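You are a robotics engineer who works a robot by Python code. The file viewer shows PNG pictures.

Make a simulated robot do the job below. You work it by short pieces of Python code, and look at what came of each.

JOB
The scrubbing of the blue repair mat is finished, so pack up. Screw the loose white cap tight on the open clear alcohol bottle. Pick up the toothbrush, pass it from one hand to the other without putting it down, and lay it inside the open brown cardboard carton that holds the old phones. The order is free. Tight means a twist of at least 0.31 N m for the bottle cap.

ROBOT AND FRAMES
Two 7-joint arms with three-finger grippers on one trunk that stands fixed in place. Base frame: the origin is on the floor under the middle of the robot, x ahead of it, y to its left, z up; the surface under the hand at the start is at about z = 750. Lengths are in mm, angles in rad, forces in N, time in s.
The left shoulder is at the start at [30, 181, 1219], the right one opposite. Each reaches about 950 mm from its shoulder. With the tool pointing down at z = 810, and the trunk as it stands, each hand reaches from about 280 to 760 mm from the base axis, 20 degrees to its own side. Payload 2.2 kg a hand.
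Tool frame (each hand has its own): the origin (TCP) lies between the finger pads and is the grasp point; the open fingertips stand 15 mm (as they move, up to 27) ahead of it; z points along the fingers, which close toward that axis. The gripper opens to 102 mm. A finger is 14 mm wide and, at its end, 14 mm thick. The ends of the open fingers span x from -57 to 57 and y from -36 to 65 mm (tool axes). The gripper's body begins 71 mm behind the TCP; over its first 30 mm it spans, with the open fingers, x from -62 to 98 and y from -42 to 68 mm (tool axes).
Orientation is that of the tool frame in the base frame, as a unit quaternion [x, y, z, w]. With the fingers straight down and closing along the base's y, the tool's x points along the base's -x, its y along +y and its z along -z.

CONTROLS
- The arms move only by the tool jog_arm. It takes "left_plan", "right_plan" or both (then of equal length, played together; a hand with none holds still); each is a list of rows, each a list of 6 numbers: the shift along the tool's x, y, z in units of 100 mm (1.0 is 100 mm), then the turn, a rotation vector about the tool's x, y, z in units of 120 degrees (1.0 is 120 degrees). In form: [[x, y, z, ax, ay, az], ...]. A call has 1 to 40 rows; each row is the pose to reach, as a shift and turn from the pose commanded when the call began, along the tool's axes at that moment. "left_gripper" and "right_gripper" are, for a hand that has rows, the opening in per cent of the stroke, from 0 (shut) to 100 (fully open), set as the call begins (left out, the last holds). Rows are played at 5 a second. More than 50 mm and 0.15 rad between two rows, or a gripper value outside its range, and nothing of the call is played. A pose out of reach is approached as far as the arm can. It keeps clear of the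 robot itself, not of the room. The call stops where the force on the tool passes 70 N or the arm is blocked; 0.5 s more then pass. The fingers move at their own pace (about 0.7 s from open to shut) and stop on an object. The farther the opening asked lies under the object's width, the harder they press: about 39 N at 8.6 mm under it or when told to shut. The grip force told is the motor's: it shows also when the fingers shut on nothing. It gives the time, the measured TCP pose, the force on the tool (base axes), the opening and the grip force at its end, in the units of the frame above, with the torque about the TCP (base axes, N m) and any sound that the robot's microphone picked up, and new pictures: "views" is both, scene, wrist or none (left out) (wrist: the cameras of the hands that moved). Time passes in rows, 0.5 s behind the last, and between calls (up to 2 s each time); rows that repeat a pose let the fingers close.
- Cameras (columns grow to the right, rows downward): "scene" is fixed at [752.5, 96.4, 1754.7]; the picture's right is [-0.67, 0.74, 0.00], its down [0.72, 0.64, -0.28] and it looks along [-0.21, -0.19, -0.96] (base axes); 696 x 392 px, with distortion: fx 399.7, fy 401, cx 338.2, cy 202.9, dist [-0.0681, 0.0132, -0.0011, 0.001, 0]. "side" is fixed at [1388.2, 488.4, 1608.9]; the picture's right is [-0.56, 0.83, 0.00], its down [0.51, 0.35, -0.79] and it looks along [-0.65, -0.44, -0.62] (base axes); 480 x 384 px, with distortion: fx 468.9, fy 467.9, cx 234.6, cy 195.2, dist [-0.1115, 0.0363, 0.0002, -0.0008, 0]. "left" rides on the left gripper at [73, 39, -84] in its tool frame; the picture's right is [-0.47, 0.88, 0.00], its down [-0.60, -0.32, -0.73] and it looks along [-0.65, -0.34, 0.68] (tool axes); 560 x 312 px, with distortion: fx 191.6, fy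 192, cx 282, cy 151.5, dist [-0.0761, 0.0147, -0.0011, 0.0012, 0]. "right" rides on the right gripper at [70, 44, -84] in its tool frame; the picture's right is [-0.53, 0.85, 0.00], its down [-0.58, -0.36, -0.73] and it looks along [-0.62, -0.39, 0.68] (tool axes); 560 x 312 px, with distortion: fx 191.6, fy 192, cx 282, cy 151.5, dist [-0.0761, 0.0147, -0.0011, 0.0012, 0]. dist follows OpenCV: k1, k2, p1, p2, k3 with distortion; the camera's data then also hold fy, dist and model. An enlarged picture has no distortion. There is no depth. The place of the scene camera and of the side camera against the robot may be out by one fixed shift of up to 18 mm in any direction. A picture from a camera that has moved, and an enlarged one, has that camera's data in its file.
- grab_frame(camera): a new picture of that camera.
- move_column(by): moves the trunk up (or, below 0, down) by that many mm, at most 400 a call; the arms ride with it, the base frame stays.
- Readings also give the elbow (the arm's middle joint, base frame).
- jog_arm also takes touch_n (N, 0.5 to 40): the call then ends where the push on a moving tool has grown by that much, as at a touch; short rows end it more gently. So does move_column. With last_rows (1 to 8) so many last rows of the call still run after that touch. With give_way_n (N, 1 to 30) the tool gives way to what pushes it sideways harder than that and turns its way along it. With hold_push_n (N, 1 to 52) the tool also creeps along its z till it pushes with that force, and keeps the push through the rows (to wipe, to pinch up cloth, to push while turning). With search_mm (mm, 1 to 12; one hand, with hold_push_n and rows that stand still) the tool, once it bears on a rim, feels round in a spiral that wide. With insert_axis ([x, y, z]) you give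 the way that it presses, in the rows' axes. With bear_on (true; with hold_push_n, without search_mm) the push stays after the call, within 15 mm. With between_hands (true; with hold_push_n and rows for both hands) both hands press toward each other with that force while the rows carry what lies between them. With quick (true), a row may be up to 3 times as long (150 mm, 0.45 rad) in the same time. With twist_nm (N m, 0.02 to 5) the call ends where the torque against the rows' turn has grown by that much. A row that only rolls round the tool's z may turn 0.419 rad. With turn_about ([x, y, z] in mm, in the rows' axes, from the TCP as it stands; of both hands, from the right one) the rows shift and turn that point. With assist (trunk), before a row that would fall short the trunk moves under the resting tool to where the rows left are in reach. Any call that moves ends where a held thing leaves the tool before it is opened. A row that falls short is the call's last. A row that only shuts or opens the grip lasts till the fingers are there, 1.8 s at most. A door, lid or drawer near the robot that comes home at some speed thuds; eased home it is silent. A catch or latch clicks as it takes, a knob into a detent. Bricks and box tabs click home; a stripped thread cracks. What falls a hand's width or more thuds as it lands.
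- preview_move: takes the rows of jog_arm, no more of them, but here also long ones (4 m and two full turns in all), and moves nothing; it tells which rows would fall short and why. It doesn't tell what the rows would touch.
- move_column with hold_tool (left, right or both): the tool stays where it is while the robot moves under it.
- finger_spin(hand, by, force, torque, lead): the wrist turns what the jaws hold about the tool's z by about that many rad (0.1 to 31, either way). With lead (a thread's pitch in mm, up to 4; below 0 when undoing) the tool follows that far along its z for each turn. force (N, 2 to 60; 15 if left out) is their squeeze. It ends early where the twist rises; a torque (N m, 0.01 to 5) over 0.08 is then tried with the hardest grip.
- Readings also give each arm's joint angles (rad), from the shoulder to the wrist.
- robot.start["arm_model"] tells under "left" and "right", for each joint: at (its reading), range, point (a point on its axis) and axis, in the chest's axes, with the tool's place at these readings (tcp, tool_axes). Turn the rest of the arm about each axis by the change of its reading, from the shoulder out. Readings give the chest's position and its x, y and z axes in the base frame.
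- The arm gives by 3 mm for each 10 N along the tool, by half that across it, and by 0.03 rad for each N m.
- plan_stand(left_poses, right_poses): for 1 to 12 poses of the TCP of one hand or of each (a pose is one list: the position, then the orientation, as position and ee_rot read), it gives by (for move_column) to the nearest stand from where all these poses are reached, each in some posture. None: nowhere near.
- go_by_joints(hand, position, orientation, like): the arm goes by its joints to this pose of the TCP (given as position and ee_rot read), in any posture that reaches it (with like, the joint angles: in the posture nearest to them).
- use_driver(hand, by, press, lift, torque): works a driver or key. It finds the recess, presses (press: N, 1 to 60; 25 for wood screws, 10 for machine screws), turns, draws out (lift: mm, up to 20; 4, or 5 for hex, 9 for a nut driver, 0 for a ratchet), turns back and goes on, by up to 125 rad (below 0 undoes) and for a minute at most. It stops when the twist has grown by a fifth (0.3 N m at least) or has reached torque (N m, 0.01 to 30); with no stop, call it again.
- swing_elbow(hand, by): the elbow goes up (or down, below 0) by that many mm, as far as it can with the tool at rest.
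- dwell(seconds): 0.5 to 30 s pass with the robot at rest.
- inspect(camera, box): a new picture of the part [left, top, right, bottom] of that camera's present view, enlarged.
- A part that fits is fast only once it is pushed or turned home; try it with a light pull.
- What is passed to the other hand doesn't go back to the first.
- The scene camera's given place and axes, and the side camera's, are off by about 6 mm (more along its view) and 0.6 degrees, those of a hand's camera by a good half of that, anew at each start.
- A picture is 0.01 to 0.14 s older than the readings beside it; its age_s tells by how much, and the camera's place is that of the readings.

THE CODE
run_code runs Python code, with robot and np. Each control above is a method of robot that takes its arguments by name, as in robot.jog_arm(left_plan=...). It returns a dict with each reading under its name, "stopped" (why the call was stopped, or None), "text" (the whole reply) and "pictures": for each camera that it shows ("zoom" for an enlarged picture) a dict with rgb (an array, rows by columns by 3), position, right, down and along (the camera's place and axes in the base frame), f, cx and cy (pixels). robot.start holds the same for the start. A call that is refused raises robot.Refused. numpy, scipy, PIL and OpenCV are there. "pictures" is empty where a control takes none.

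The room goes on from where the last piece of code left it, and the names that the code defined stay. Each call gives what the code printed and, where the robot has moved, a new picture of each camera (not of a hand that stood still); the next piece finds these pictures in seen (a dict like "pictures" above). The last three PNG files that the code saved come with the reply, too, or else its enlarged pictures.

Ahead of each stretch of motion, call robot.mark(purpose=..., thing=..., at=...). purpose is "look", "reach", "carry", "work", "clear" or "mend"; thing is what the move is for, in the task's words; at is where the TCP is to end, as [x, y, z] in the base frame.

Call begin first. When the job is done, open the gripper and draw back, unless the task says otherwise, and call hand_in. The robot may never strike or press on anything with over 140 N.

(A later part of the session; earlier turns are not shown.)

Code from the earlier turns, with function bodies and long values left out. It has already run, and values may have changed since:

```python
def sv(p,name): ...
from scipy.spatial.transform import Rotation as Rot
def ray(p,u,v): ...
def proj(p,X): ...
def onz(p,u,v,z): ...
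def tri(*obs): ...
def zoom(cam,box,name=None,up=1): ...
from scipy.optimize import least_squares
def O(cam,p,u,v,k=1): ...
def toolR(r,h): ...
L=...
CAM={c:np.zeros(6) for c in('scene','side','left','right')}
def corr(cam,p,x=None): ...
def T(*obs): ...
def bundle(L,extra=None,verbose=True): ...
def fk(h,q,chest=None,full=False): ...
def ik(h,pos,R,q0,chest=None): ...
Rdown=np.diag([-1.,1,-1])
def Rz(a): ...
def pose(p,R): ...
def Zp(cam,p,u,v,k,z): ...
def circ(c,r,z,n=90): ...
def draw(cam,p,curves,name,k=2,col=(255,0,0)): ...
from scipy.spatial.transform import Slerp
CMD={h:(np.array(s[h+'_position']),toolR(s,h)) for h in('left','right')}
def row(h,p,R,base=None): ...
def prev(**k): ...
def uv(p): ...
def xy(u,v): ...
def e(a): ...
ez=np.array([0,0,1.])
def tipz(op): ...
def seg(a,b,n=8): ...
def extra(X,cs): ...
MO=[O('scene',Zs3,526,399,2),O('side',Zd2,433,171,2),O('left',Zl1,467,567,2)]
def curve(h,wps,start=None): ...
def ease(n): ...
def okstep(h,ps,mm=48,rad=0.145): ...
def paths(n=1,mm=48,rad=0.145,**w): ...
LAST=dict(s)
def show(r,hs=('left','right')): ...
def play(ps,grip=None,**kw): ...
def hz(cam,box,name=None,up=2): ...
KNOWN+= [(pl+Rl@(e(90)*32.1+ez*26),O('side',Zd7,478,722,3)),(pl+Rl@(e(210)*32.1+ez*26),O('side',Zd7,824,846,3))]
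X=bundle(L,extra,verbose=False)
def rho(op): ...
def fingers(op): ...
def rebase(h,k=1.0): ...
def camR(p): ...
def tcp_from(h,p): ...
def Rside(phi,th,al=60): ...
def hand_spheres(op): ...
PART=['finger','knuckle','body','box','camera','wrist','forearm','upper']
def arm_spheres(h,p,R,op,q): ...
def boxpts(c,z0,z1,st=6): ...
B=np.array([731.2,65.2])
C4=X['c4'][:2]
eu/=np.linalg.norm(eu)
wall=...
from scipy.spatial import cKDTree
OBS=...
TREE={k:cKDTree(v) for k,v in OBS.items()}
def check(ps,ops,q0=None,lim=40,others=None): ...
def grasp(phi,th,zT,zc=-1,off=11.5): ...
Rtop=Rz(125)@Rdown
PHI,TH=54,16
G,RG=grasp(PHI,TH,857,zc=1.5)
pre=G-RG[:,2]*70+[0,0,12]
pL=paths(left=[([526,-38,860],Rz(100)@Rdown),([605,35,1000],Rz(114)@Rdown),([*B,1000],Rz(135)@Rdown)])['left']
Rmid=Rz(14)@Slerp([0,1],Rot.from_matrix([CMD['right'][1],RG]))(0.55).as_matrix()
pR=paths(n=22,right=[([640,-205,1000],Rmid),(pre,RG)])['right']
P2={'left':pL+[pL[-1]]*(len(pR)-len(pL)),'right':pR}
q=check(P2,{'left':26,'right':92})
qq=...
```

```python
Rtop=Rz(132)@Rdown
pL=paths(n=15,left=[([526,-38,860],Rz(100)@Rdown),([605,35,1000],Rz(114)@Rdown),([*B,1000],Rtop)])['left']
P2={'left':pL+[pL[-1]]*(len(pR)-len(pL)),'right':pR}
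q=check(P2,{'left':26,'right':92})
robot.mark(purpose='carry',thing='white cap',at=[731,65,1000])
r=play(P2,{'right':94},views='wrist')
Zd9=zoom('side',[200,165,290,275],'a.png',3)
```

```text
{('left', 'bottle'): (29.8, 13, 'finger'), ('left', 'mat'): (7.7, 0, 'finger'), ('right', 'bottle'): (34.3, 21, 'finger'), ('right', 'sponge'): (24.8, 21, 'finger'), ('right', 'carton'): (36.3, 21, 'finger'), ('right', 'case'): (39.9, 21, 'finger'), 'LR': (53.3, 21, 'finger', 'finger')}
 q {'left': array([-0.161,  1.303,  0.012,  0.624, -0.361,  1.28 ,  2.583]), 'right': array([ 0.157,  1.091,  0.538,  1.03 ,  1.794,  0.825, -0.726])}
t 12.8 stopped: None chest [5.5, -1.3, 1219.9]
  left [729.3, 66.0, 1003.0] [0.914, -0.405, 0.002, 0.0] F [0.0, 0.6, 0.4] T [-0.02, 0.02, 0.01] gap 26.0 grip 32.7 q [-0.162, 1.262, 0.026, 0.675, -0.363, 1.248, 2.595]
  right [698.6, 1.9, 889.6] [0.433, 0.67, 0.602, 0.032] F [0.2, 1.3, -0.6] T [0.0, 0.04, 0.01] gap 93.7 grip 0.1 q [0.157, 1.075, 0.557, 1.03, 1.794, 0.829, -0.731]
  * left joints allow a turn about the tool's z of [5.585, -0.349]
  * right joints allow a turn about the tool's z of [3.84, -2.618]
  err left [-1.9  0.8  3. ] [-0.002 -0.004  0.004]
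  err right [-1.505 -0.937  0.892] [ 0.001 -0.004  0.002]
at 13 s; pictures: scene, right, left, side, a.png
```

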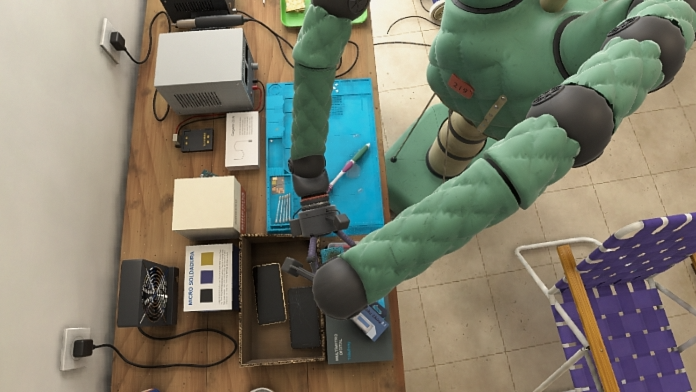

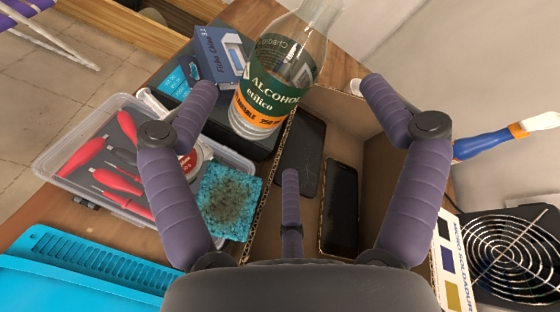

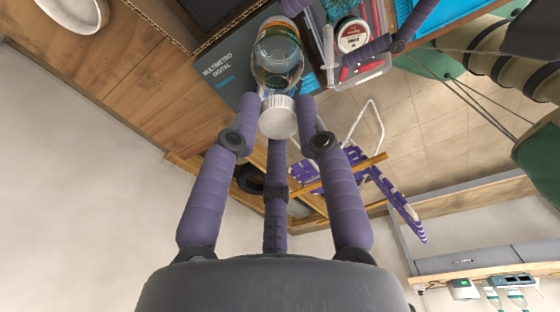

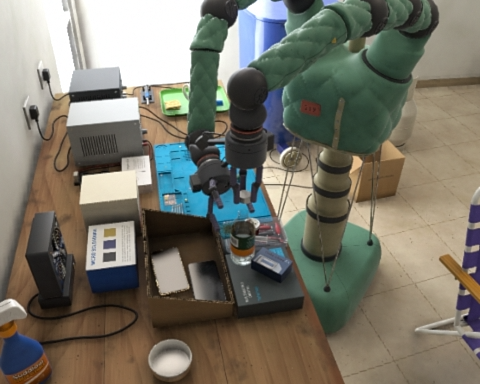

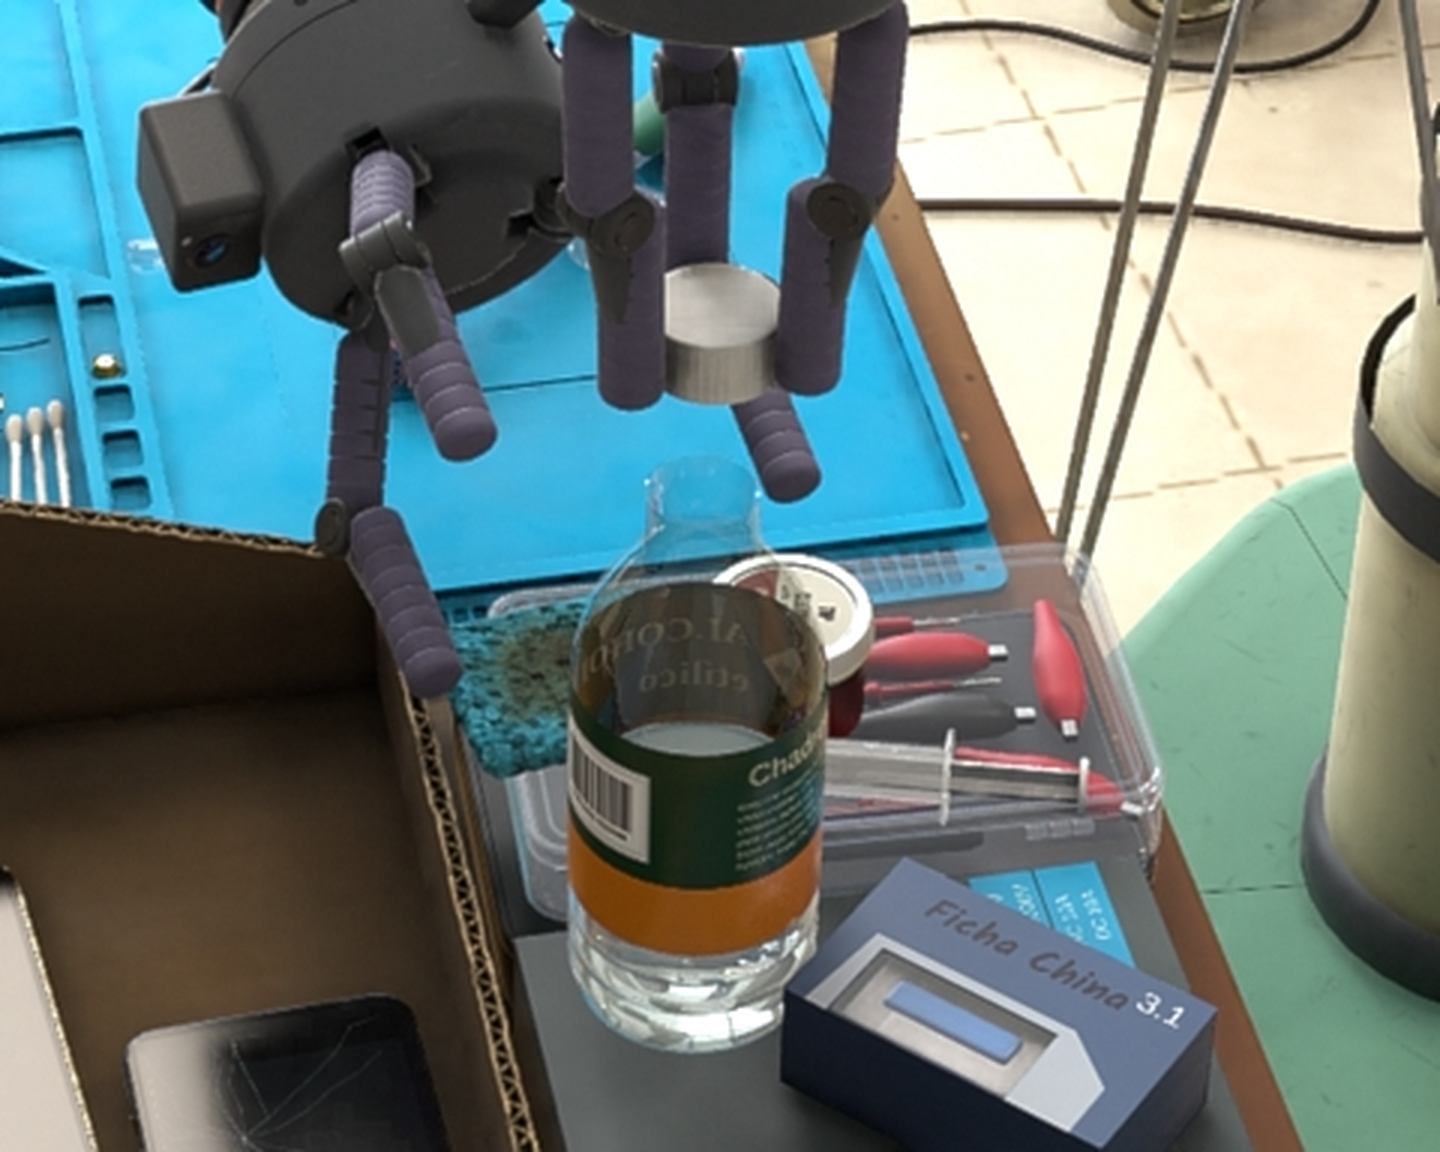

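```python
def meas(h): return np.array(LAST[h+'_position']),toolR(LAST,h)
def W(pR,cs): return [pR[0]+np.array(c)@pR[1].T for c in cs]
Zr2=hz('right',[170,0,420,145]); Zl4=hz('left',[190,10,380,145])
bot=lambda B:[circ(B,12,941,30),circ(B,27.5,900,50),circ(B,27.5,891,50),circ(B,27.5,826,50),circ(B,27.5,812,50),circ(B,24,795.3,50)]
capc=[circ([0,0],14.5,15.3,30),circ([0,0],14.5,30.4,30)]
draw('right',Zr2,bot(B)+W(meas('right'),fingers(93.7)),'a.png')
draw('left',Zl4,bot(B)+W(meas('left'),capc),'b.png')
draw('side',Zd9,bot(B)+W(meas('left'),capc)+W(meas('right'),fingers(93.7)),'c.png',3)
```

```text
at 13 s; pictures: a.png, b.png, c.png
```

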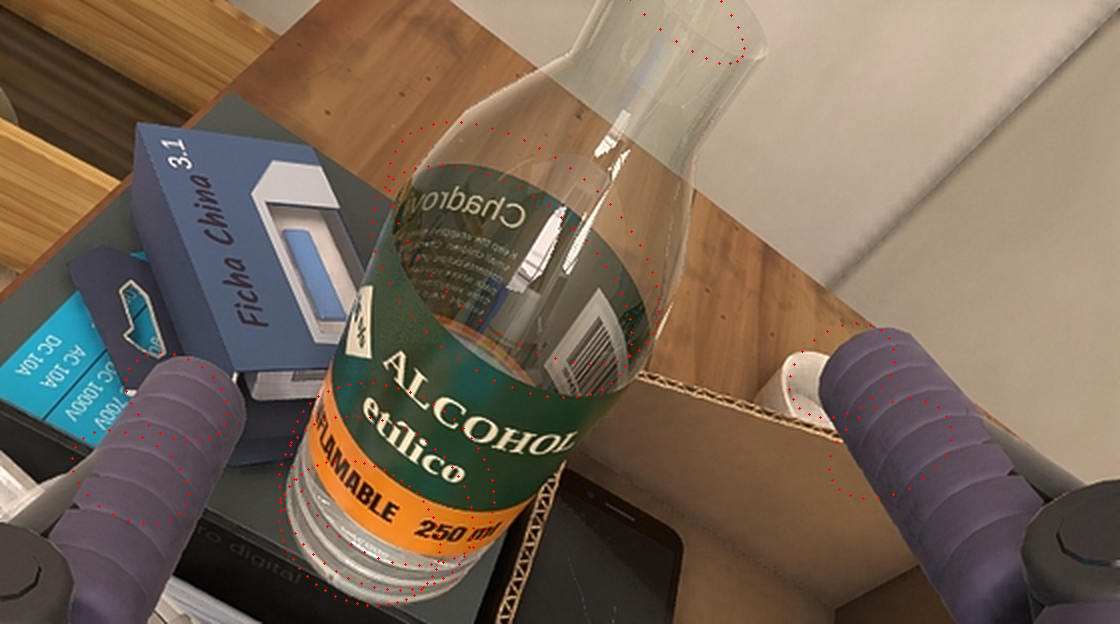

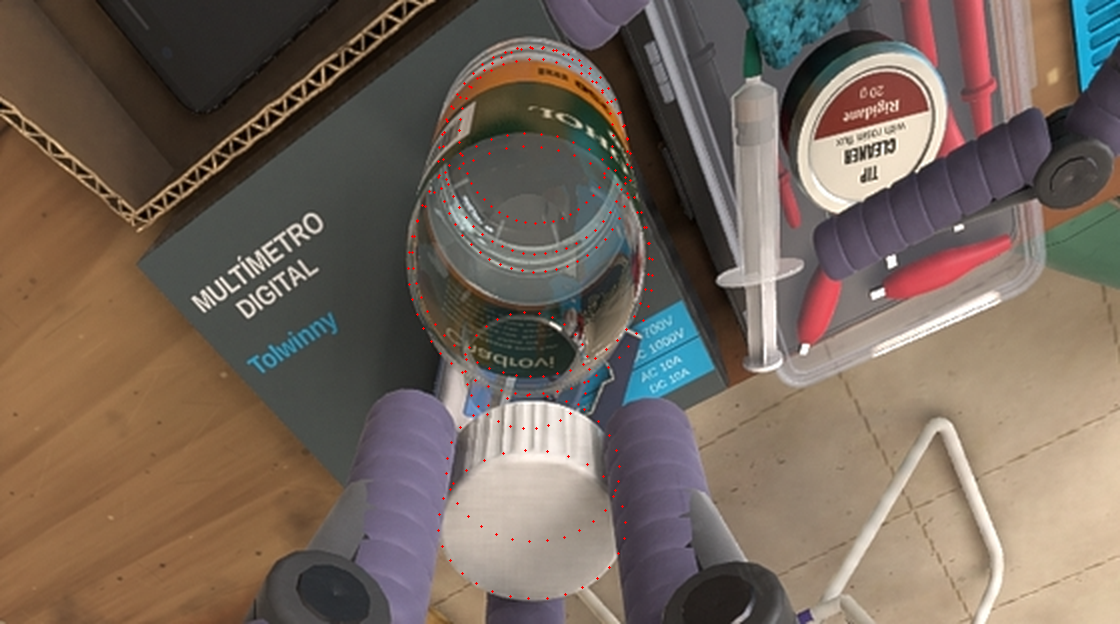

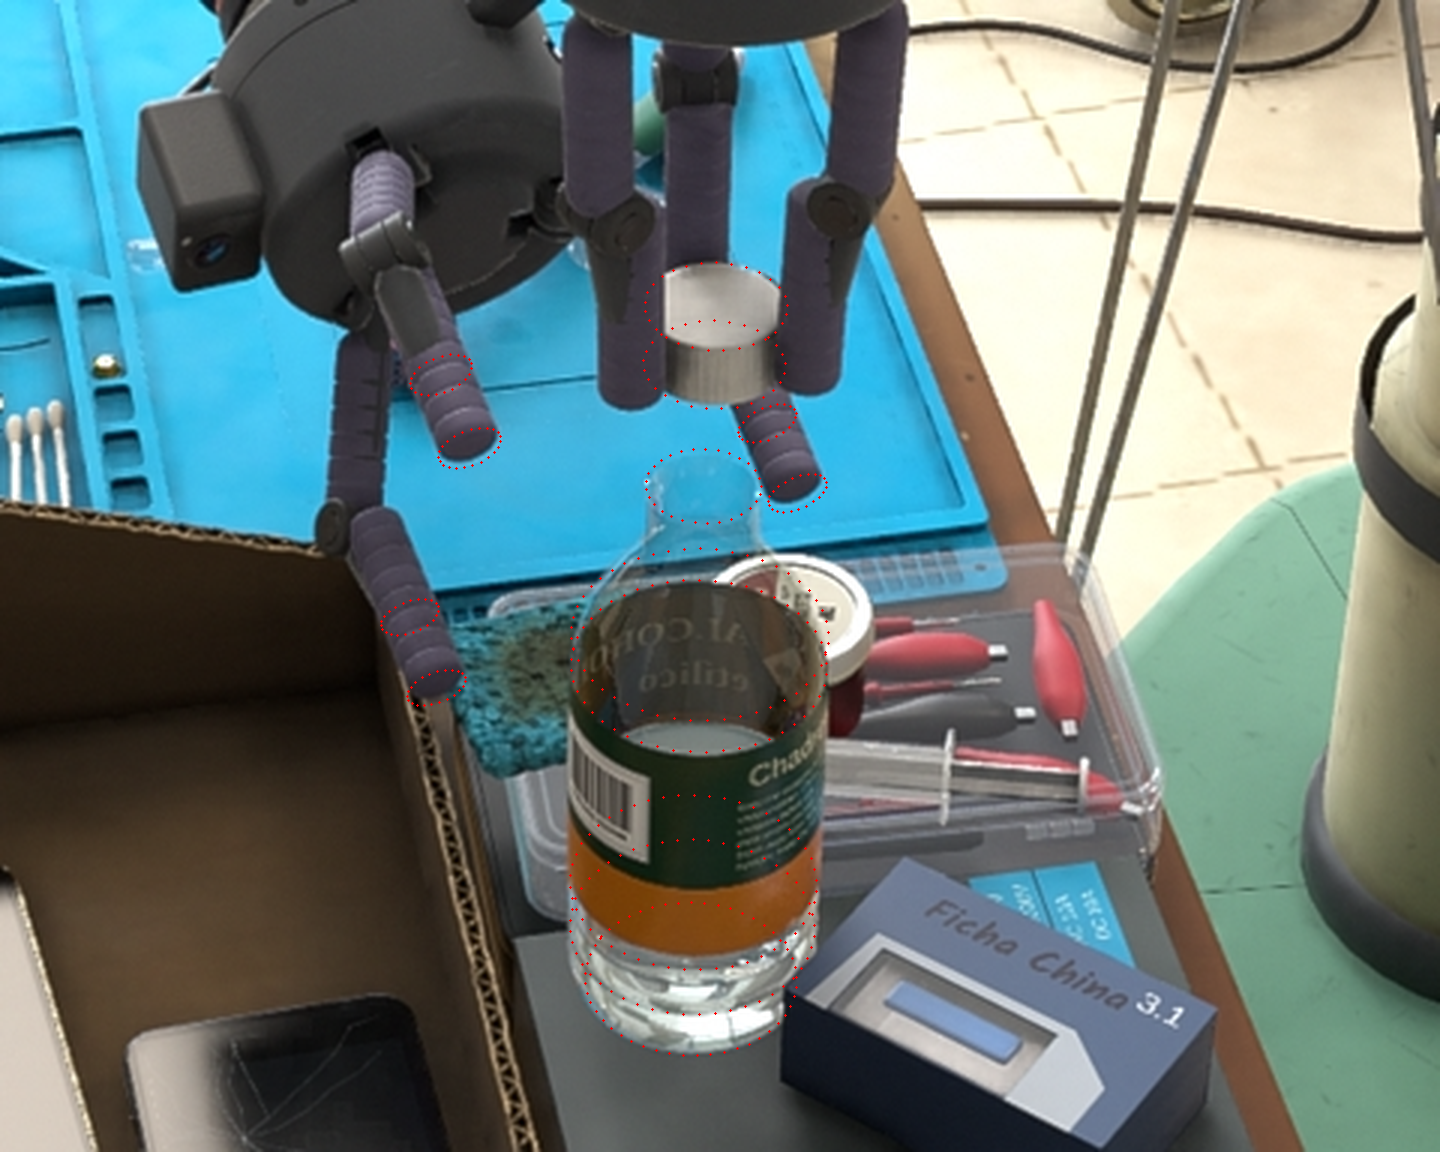

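```python
L['f2'].append(O('right',Zr2,138,123,2)); L['f3'].append(O('right',Zr2,316,149,2)); L['f1'].append(O('right',Zr2,235,374,2)); L['m2'].append(O('right',Zr2,230,92,2))
L['m1'].append(O('left',Zl4,138,264,2)); L['c3'].append(O('left',Zl4,139,232,2)); L['tin'].append(O('left',Zl4,869,131,2))
pr,Rr=meas('right')
for a,(u,v) in {90:(467,441),210:(434,680),330:(793,484)}.items(): KNOWN.append((pr+Rr@(e(a)*rho(93.7)+ez*(tipz(93.7)-1.5)),O('side',Zd9,u,v,3)))
X=bundle(L,extra,verbose=False)
for c in CAM: print(c,CAM[c][:3],np.degrees(CAM[c][3:]))
for n in('m1','f1','f2','tin'): print(n,X[n],T(*L[n])[1])
MO.append(O('left',Zl4,526,354,2)); print('mouth',T(*MO))
def sil(cam,p,pts,k,B):
    out=[]
    for u,v in pts:
        c,_,uu,vv=O(cam,p,u,v,k); o,d=ray(corr(c,p),uu,vv); t=(B-o[:2])@d[:2]/(d[:2]@d[:2]); P=o+t*d
        out.append((round(float(np.linalg.norm(P[:2]-B)),1),round(float(P[2]),1)))
    return out
print(sil('right',Zr2,[(470,570),(533,500),(615,398),(660,330),(675,295),(686,250),(692,200),(697,155),(765,52)],2,B))
print(sil('right',Zr2,[(287,490),(322,390),(368,262),(400,200),(425,160),(465,112),(520,78),(572,52)],2,B))
print(sil('side',Zd9,[(569,950),(568,850),(569,750),(570,680),(578,630),(815,950),(821,850),(826,750),(829,680)],3,B))
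```

```text
scene [ 4.898 -6.038 -5.446] [-0.226 -0.48  -0.125]
side [  5.055  -7.317 -11.633] [ 0.275  0.441 -0.171]
left [-3.572  0.858 -3.395] [-0.245 -0.052  0.35 ]
right [ 1.874 -3.89  -0.838] [-0.032 -0.018  0.089]
m1 [855.318 135.724 795.065] [0.3, 0.3, 0.3, 0.2]
f1 [697.853  99.861 824.691] [0.4, 0.3, 0.3, 0.1]
f2 [699.862 180.492 825.208] [0.4, 0.1, 0.6, 0.4]
tin [641.866  32.705 822.918] [0.4, 0.2, 0.3]
mouth (array([732.186,  64.22 , 939.642]), [1.3, 0.9, 1.2, 1.7])
[(28.6, 812.4), (28.9, 849.0), (27.6, 885.5), (25.7, 902.5), (23.7, 909.0), (20.3, 915.7), (16.0, 921.9), (12.5, 927.1), (11.8, 942.6)]
[(26.4, 797.7), (27.3, 840.0), (27.9, 877.7), (26.6, 892.4), (25.2, 901.1), (22.2, 911.3), (16.7, 919.9), (11.6, 926.9)]
[(28.2, 803.2), (28.5, 834.7), (28.4, 865.0), (28.3, 885.7), (26.6, 900.1), (27.4, 805.4), (27.7, 836.8), (27.7, 867.1), (27.6, 887.7)]
at 13 s; pictures: none, as the robot has not moved
```

```python
B=np.array([731.8,64.6]); rebase('right',0.6)
G1,_=grasp(PHI,TH,856,zc=0.5,off=12.6)
P3=paths(n=7,right=[(G1-RG[:,2]*22+[0,0,6],RG),(G1,RG)]); check(P3,{'left':26,'right':87.5})
robot.mark(purpose='reach',thing='alcohol bottle',at=[float(x) for x in G1])
r=play(P3,{'right':88})
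Zd10=zoom('side',[200,185,290,285],'a.png',3); Zr3=hz('right',[150,20,430,240],'b.png'); Zl5=hz('left',[190,0,380,135],'c.png')
```

```text
{('left', 'bottle'): (30.8, 0, 'finger'), ('right', 'bottle'): (3.4, 5, 'finger'), ('right', 'ficha'): (19.5, 6, 'finger'), ('right', 'tin'): (31.3, 6, 'body'), ('right', 'sponge'): (15.6, 4, 'knuckle'), ('right', 'carton'): (7.8, 6, 'finger'), ('right', 'multi'): (6.2, 6, 'finger'), ('right', 'case'): (16.2, 6, 'knuckle'), 'LR': (30.0, 6, 'finger', 'camera')}
 q {'left': array([-0.16 ,  1.307,  0.005,  0.629, -0.362,  1.277,  2.583]), 'right': array([ 0.079,  1.358,  0.408,  0.791,  1.772,  0.765, -0.599])}
t 14.7 stopped: None chest [5.7, -1.0, 1219.9]
  left [729.4, 66.4, 1003.0] [0.914, -0.405, 0.002, 0.0] F [-0.1, 0.4, -0.2] T [0.0, -0.01, 0.01] gap 26.0 grip 32.9 q [-0.162, 1.26, 0.026, 0.677, -0.363, 1.246, 2.597]
  right [742.2, 57.7, 856.4] [0.433, 0.671, 0.601, 0.03] F [-0.6, -0.2, -0.7] T [-0.02, 0.0, -0.02] gap 87.4 grip 0.0 q [0.077, 1.349, 0.417, 0.791, 1.77, 0.768, -0.599]
  * right joints allow a turn about the tool's z of [3.665, -2.793]
  err right [0.489 0.895 0.262] [-0.    -0.     0.005]
at 15 s; pictures: scene, right, side, a.png, b.png, c.png
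```

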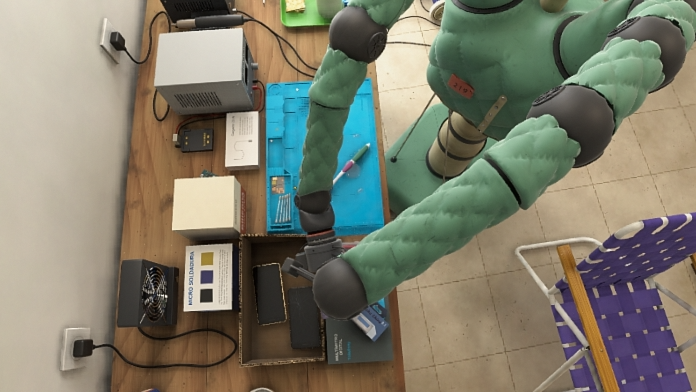

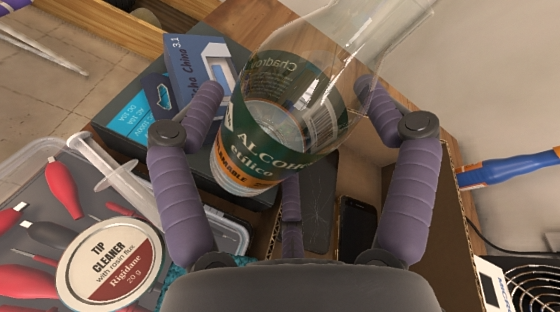

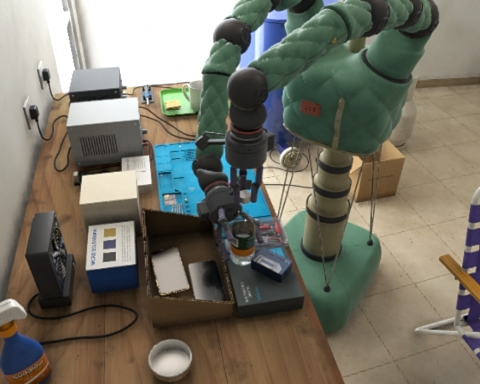

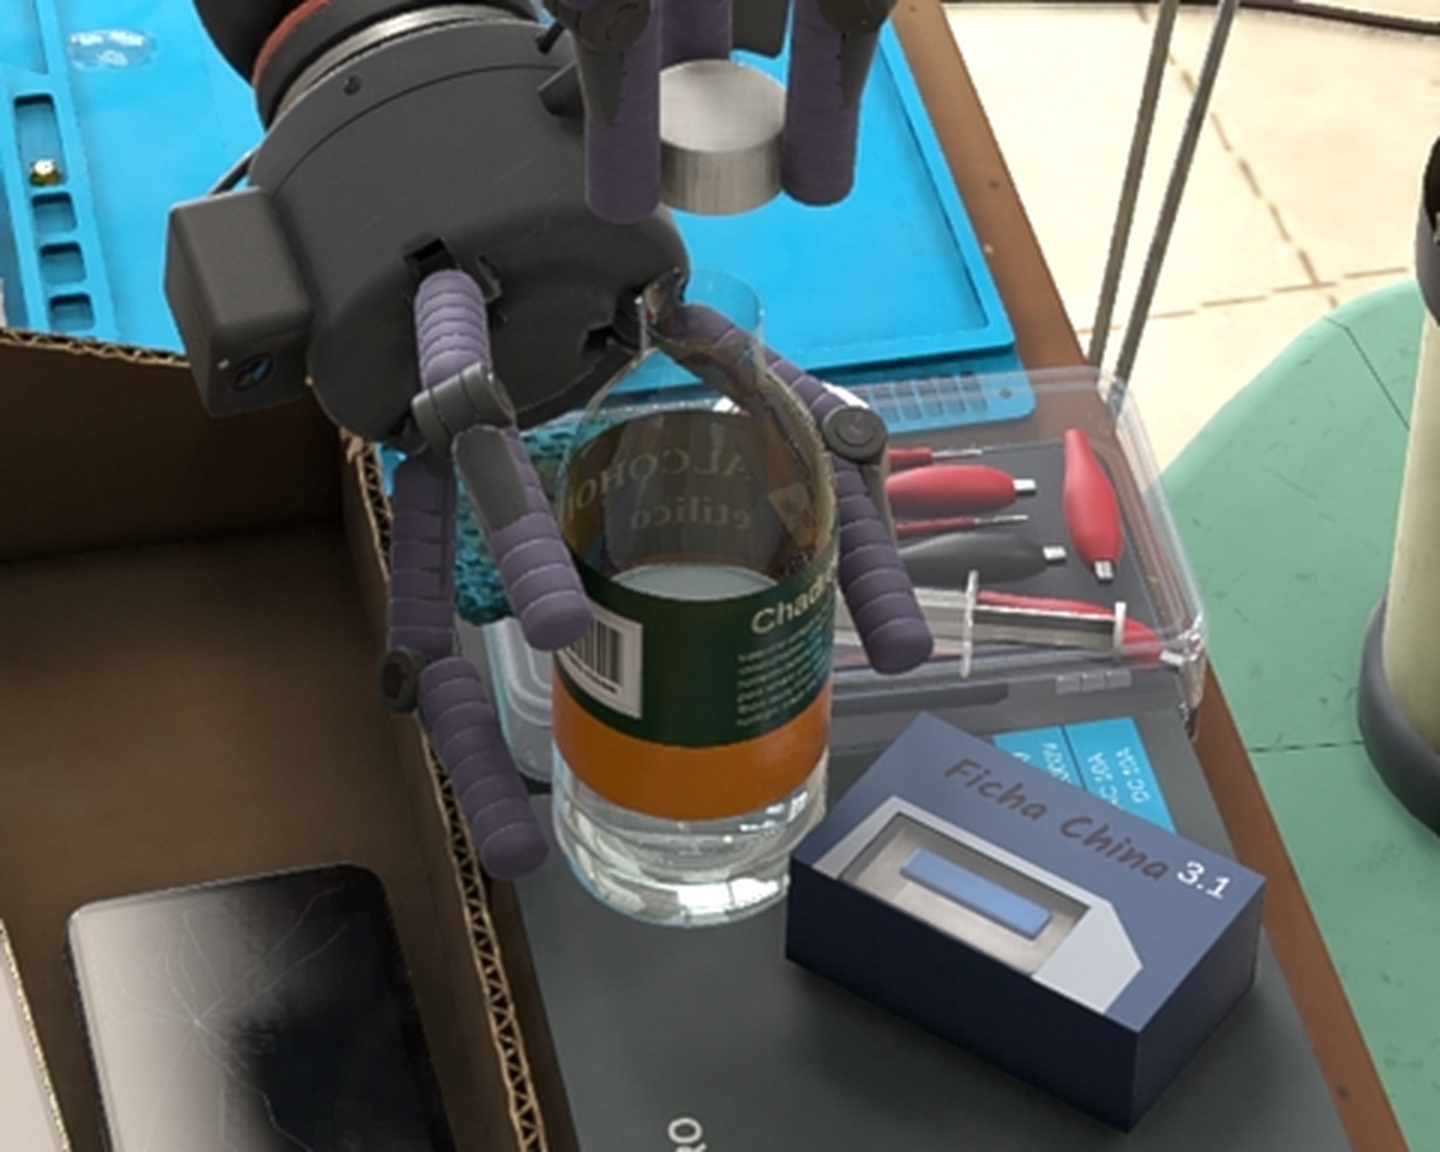

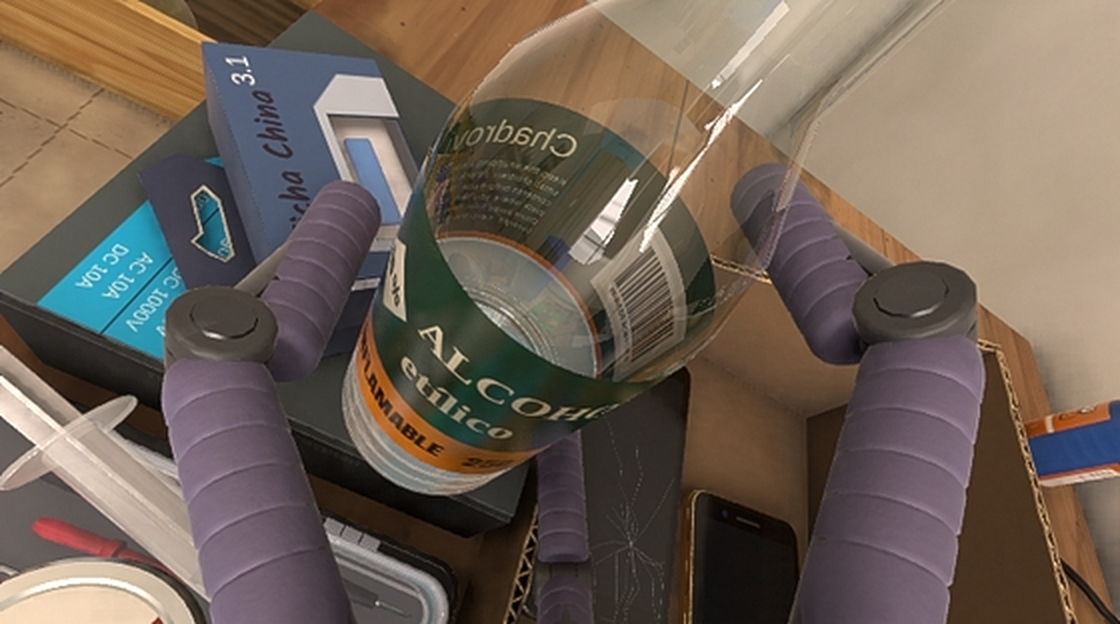

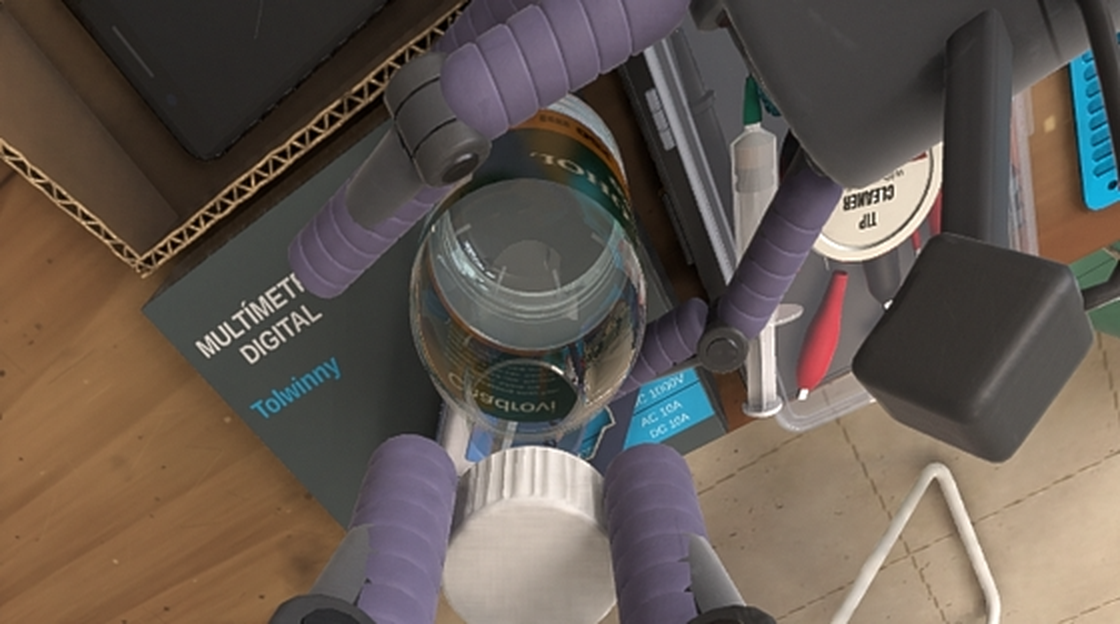

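```python
G2,_=grasp(PHI,TH,851.5,zc=0.5,off=11.7)
r=play({'right':[(G2,RG)]},{'right':82})
if r['stopped'] is None and np.linalg.norm(r['right_ft_force'])<3:
    r=play({'right':[(G2,RG)]},{'right':70})
Zd11=zoom('side',[200,185,290,285],'a.png',3); Zl6=hz('left',[215,45,340,145],'b.png')
```

```text
t 15.5 stopped: None chest [5.6, -1.0, 1219.9]
  left [729.4, 66.3, 1003.0] [0.914, -0.405, 0.002, 0.0] F [-0.1, 0.6, -0.5] T [0.0, 0.0, -0.05] gap 26.0 grip 32.1 q [-0.162, 1.26, 0.026, 0.677, -0.363, 1.246, 2.597]
  right [741.8, 57.3, 853.9] [0.437, 0.668, 0.601, 0.032] F [-0.1, 0.2, 0.4] T [-0.02, 0.01, 0.03] gap 81.6 grip 0.0 q [0.077, 1.347, 0.428, 0.791, 1.789, 0.766, -0.614]
  * right joints allow a turn about the tool's z of [3.665, -2.793]
  err right [ 0.817 -0.034  2.262] [ 0.002  0.002 -0.005]
t 16.3 stopped: None chest [5.6, -1.0, 1219.9]
  left [729.4, 66.3, 1003.0] [0.914, -0.405, 0.002, 0.0] F [0.4, 0.7, 0.1] T [-0.02, 0.01, 0.01] gap 26.0 grip 32.1 q [-0.162, 1.26, 0.026, 0.677, -0.363, 1.246, 2.597]
  right [741.7, 57.3, 853.9] [0.437, 0.668, 0.601, 0.032] F [-0.5, 0.2, 0.8] T [0.0, 0.04, -0.04] gap 71.5 grip 11.7 q [0.077, 1.347, 0.428, 0.791, 1.787, 0.766, -0.613]
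  * right joints allow a turn about the tool's z of [3.665, -2.793]
  err right [ 0.717 -0.034  2.262] [ 0.002  0.002 -0.005]
at 16 s; pictures: scene, right, side, a.png, b.png
```

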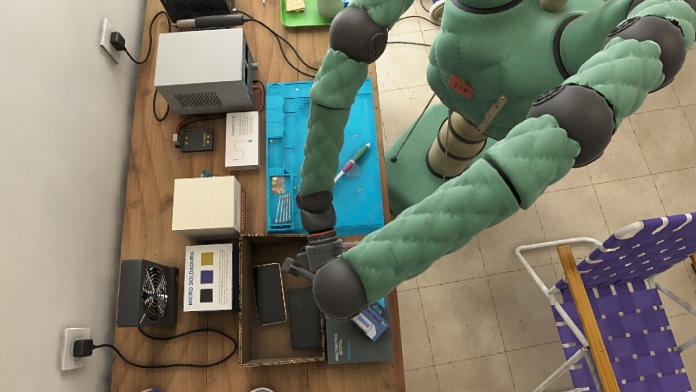

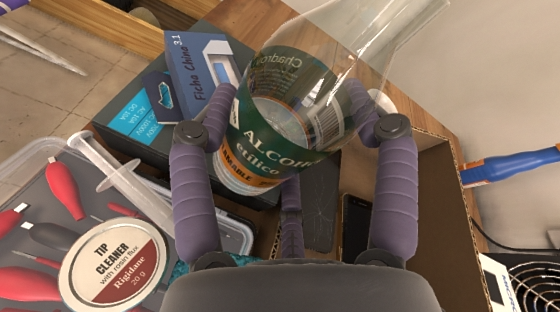

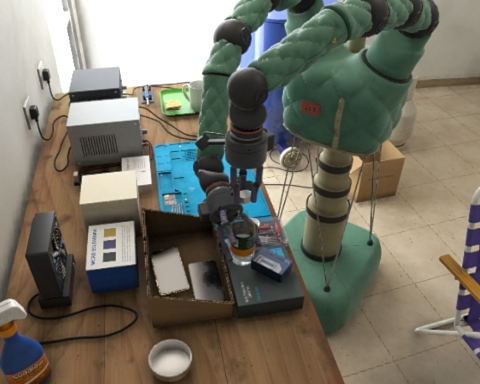

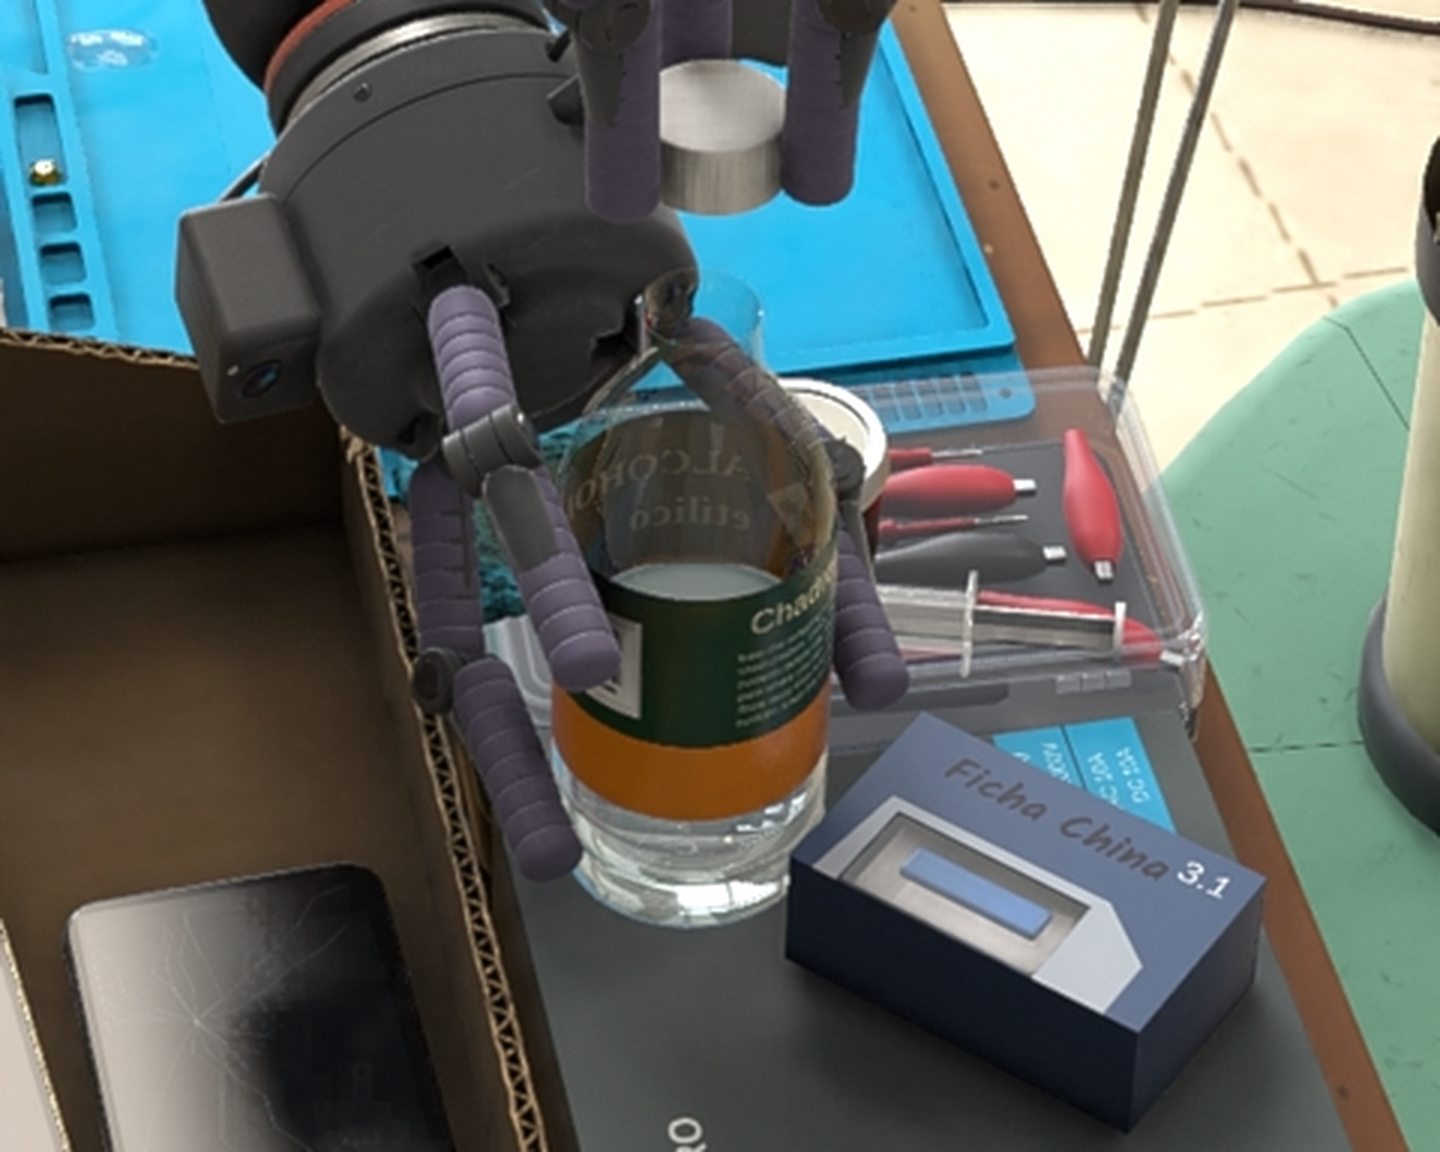

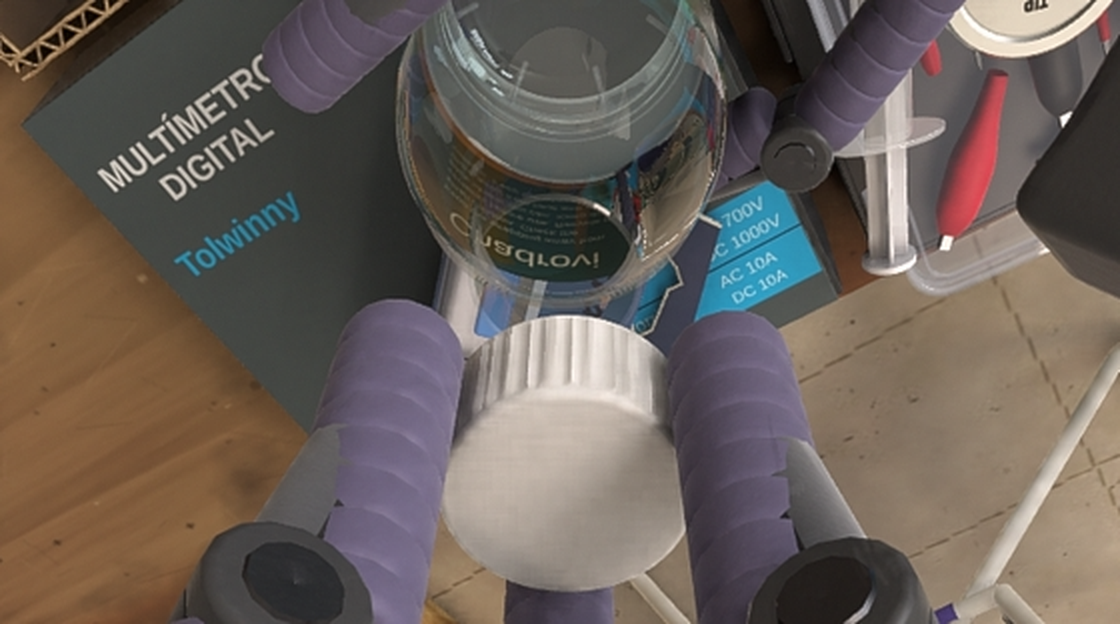

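```python
def fitcirc(obs,c0,r,fixz=None):
    def f(x):
        z=x[2] if fixz is None else fixz
        return [np.linalg.norm(onz(corr(c,p),u,v,z)[:2]-x[:2])-r for c,p,u,v in obs]
    res=least_squares(f,np.array(c0,float)); return res.x,np.round(res.fun,1)
mo=fitcirc([O('left',Zl6,u,v,2) for u,v in[(562,195),(479,270),(641,275),(505,215),(620,219)]]+[O('side',Zd11,u,v,3) for u,v in[(641,308),(765,310),(703,269)]],[731,65,940],12)
ct=fitcirc([O('left',Zl6,u,v,2) for u,v in[(441,490),(686,505),(562,590),(567,387)]]+[O('side',Zd11,u,v,3) for u,v in[(722,60),(722,151),(660,80),(785,84),(661,130),(783,133)]],[730,66,988],14.3)
print(mo,ct,meas('left')[0],CMD['left'][0])
draw('left',Zl6,[circ(mo[0],12,mo[0][2],40),circ(ct[0],14.5,ct[0][2],40),circ(ct[0],14.5,ct[0][2]-15,40)],'a.png')
draw('side',Zd11,[circ(mo[0],12,mo[0][2],40),circ(ct[0],14.5,ct[0][2],40),circ(ct[0],14.5,ct[0][2]-15,40)],'b.png',3)
rows=[row('left',[*B,958],Rtop)]
for a in np.arange(0.4,5.3,0.4): rows.append(rows[0][:3]+[0,0,a/np.radians(120)])
print(robot.preview_move(left_plan=rows)['text'])
```

```text
(array([731.456,  66.125, 940.039]), array([-0.5, -0.9, -0.4, -0.8, -0.2,  0.6, -1. , -0.4])) (array([729.526,  66.909, 988.022]), array([-0.4, -0.6,  0.1,  0.1, -0.5, -0.7, -0.7, -0.7, -0.7, -0.5])) [ 729.4   66.3 1003. ] [ 731.2   65.2 1000. ]
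every row is in reach
at 16 s; pictures: scene, side, a.png, b.png
```

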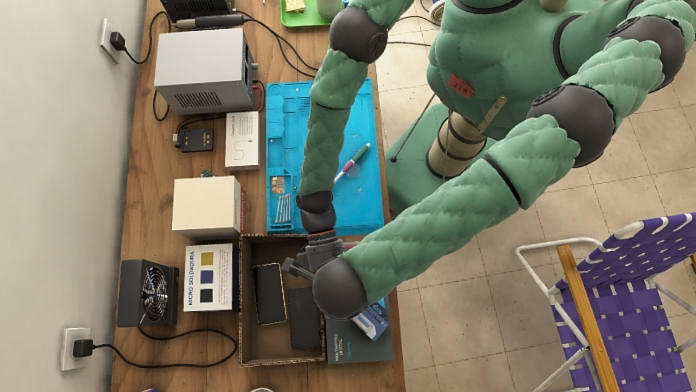

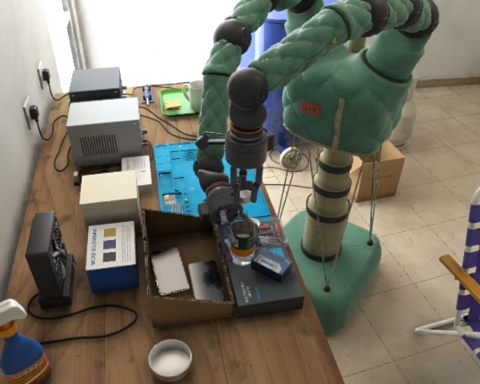

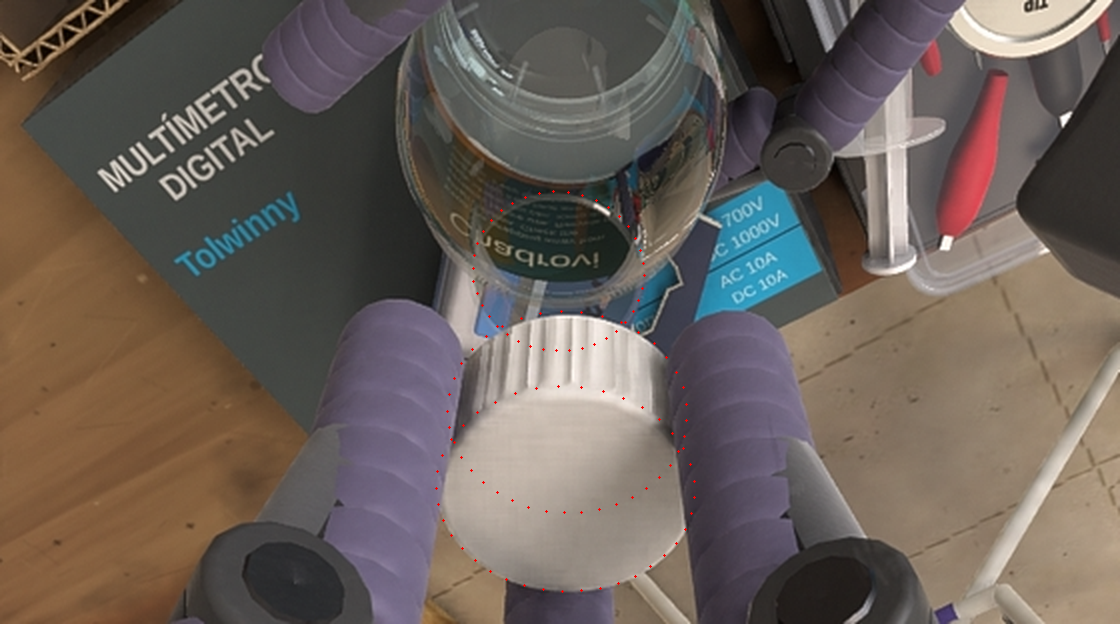

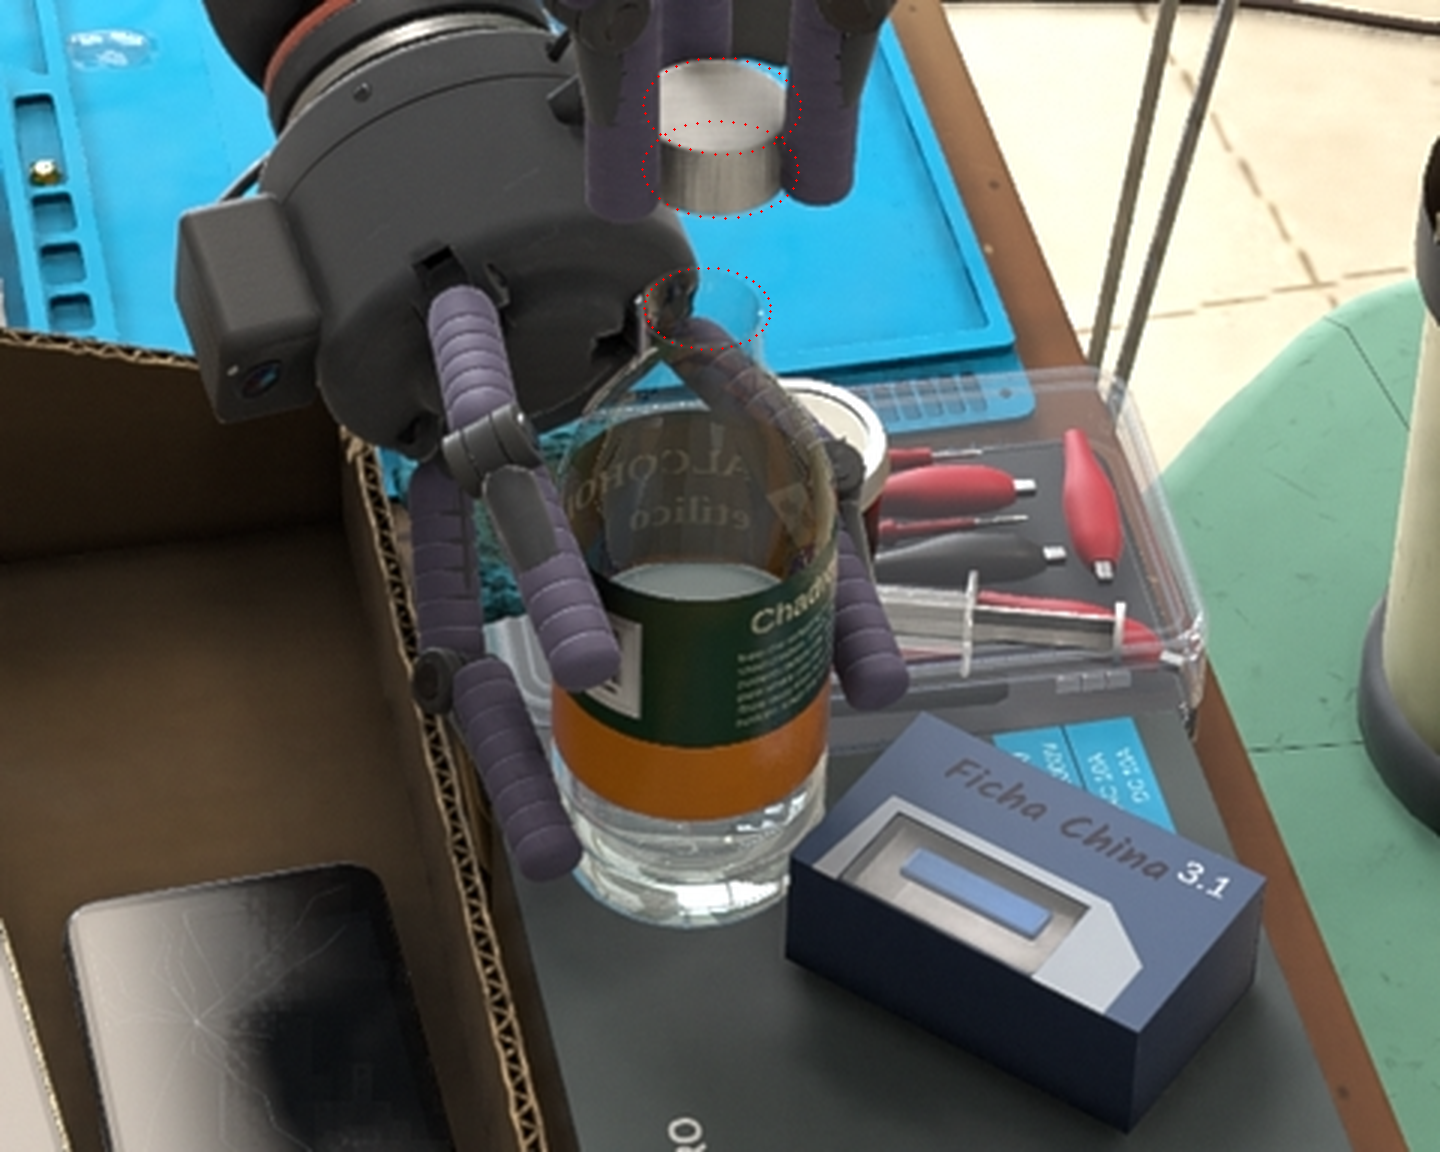

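```python
rebase('left',1.0)
tgt=np.array([731.3,64.9,974.5])
pl_=paths(n=4,left=[(tgt,Rtop)])['left']
robot.mark(purpose='carry',thing='white cap',at=[731.3,64.9,960])
r=play({'left':pl_,'right':[CMD['right']]*len(pl_)},{'right':65})
Zd12=zoom('side',[214,186,274,234]); Zl7=hz('left',[228,68,328,138])
pl,Rl=meas('left'); cv=[circ([731.5,65.3],12,940,40),circ([731.5,65.3],12,927,40)]+W((pl,Rl),capc)
draw('left',Zl7,cv,'a.png');draw('side',Zd12,cv,'b.png',3)
```

```text
t 17.5 stopped: None chest [5.4, -1.0, 1219.9]
  left [730.4, 65.1, 973.0] [0.914, -0.405, 0.002, 0.0] F [0.1, 0.8, 0.4] T [-0.01, 0.01, 0.0] gap 26.0 grip 32.2 q [-0.148, 1.3, 0.038, 0.66, -0.37, 1.211, 2.597]
  right [741.6, 57.1, 853.8] [0.437, 0.668, 0.601, 0.031] F [0.1, -0.2, 2.6] T [0.08, 0.06, 0.01] gap 71.2 grip 29.4 q [0.077, 1.349, 0.426, 0.791, 1.785, 0.766, -0.609]
  * left joints allow a turn about the tool's z of [5.585, -0.349]
  * right joints allow a turn about the tool's z of [3.665, -2.793]
  err left [-0.9  0.2 -1.5] [-0.002 -0.004  0.004]
  err right [ 0.617 -0.234  2.162] [ 0.003  0.003 -0.004]
at 18 s; pictures: scene, left, side, a.png, b.png
```

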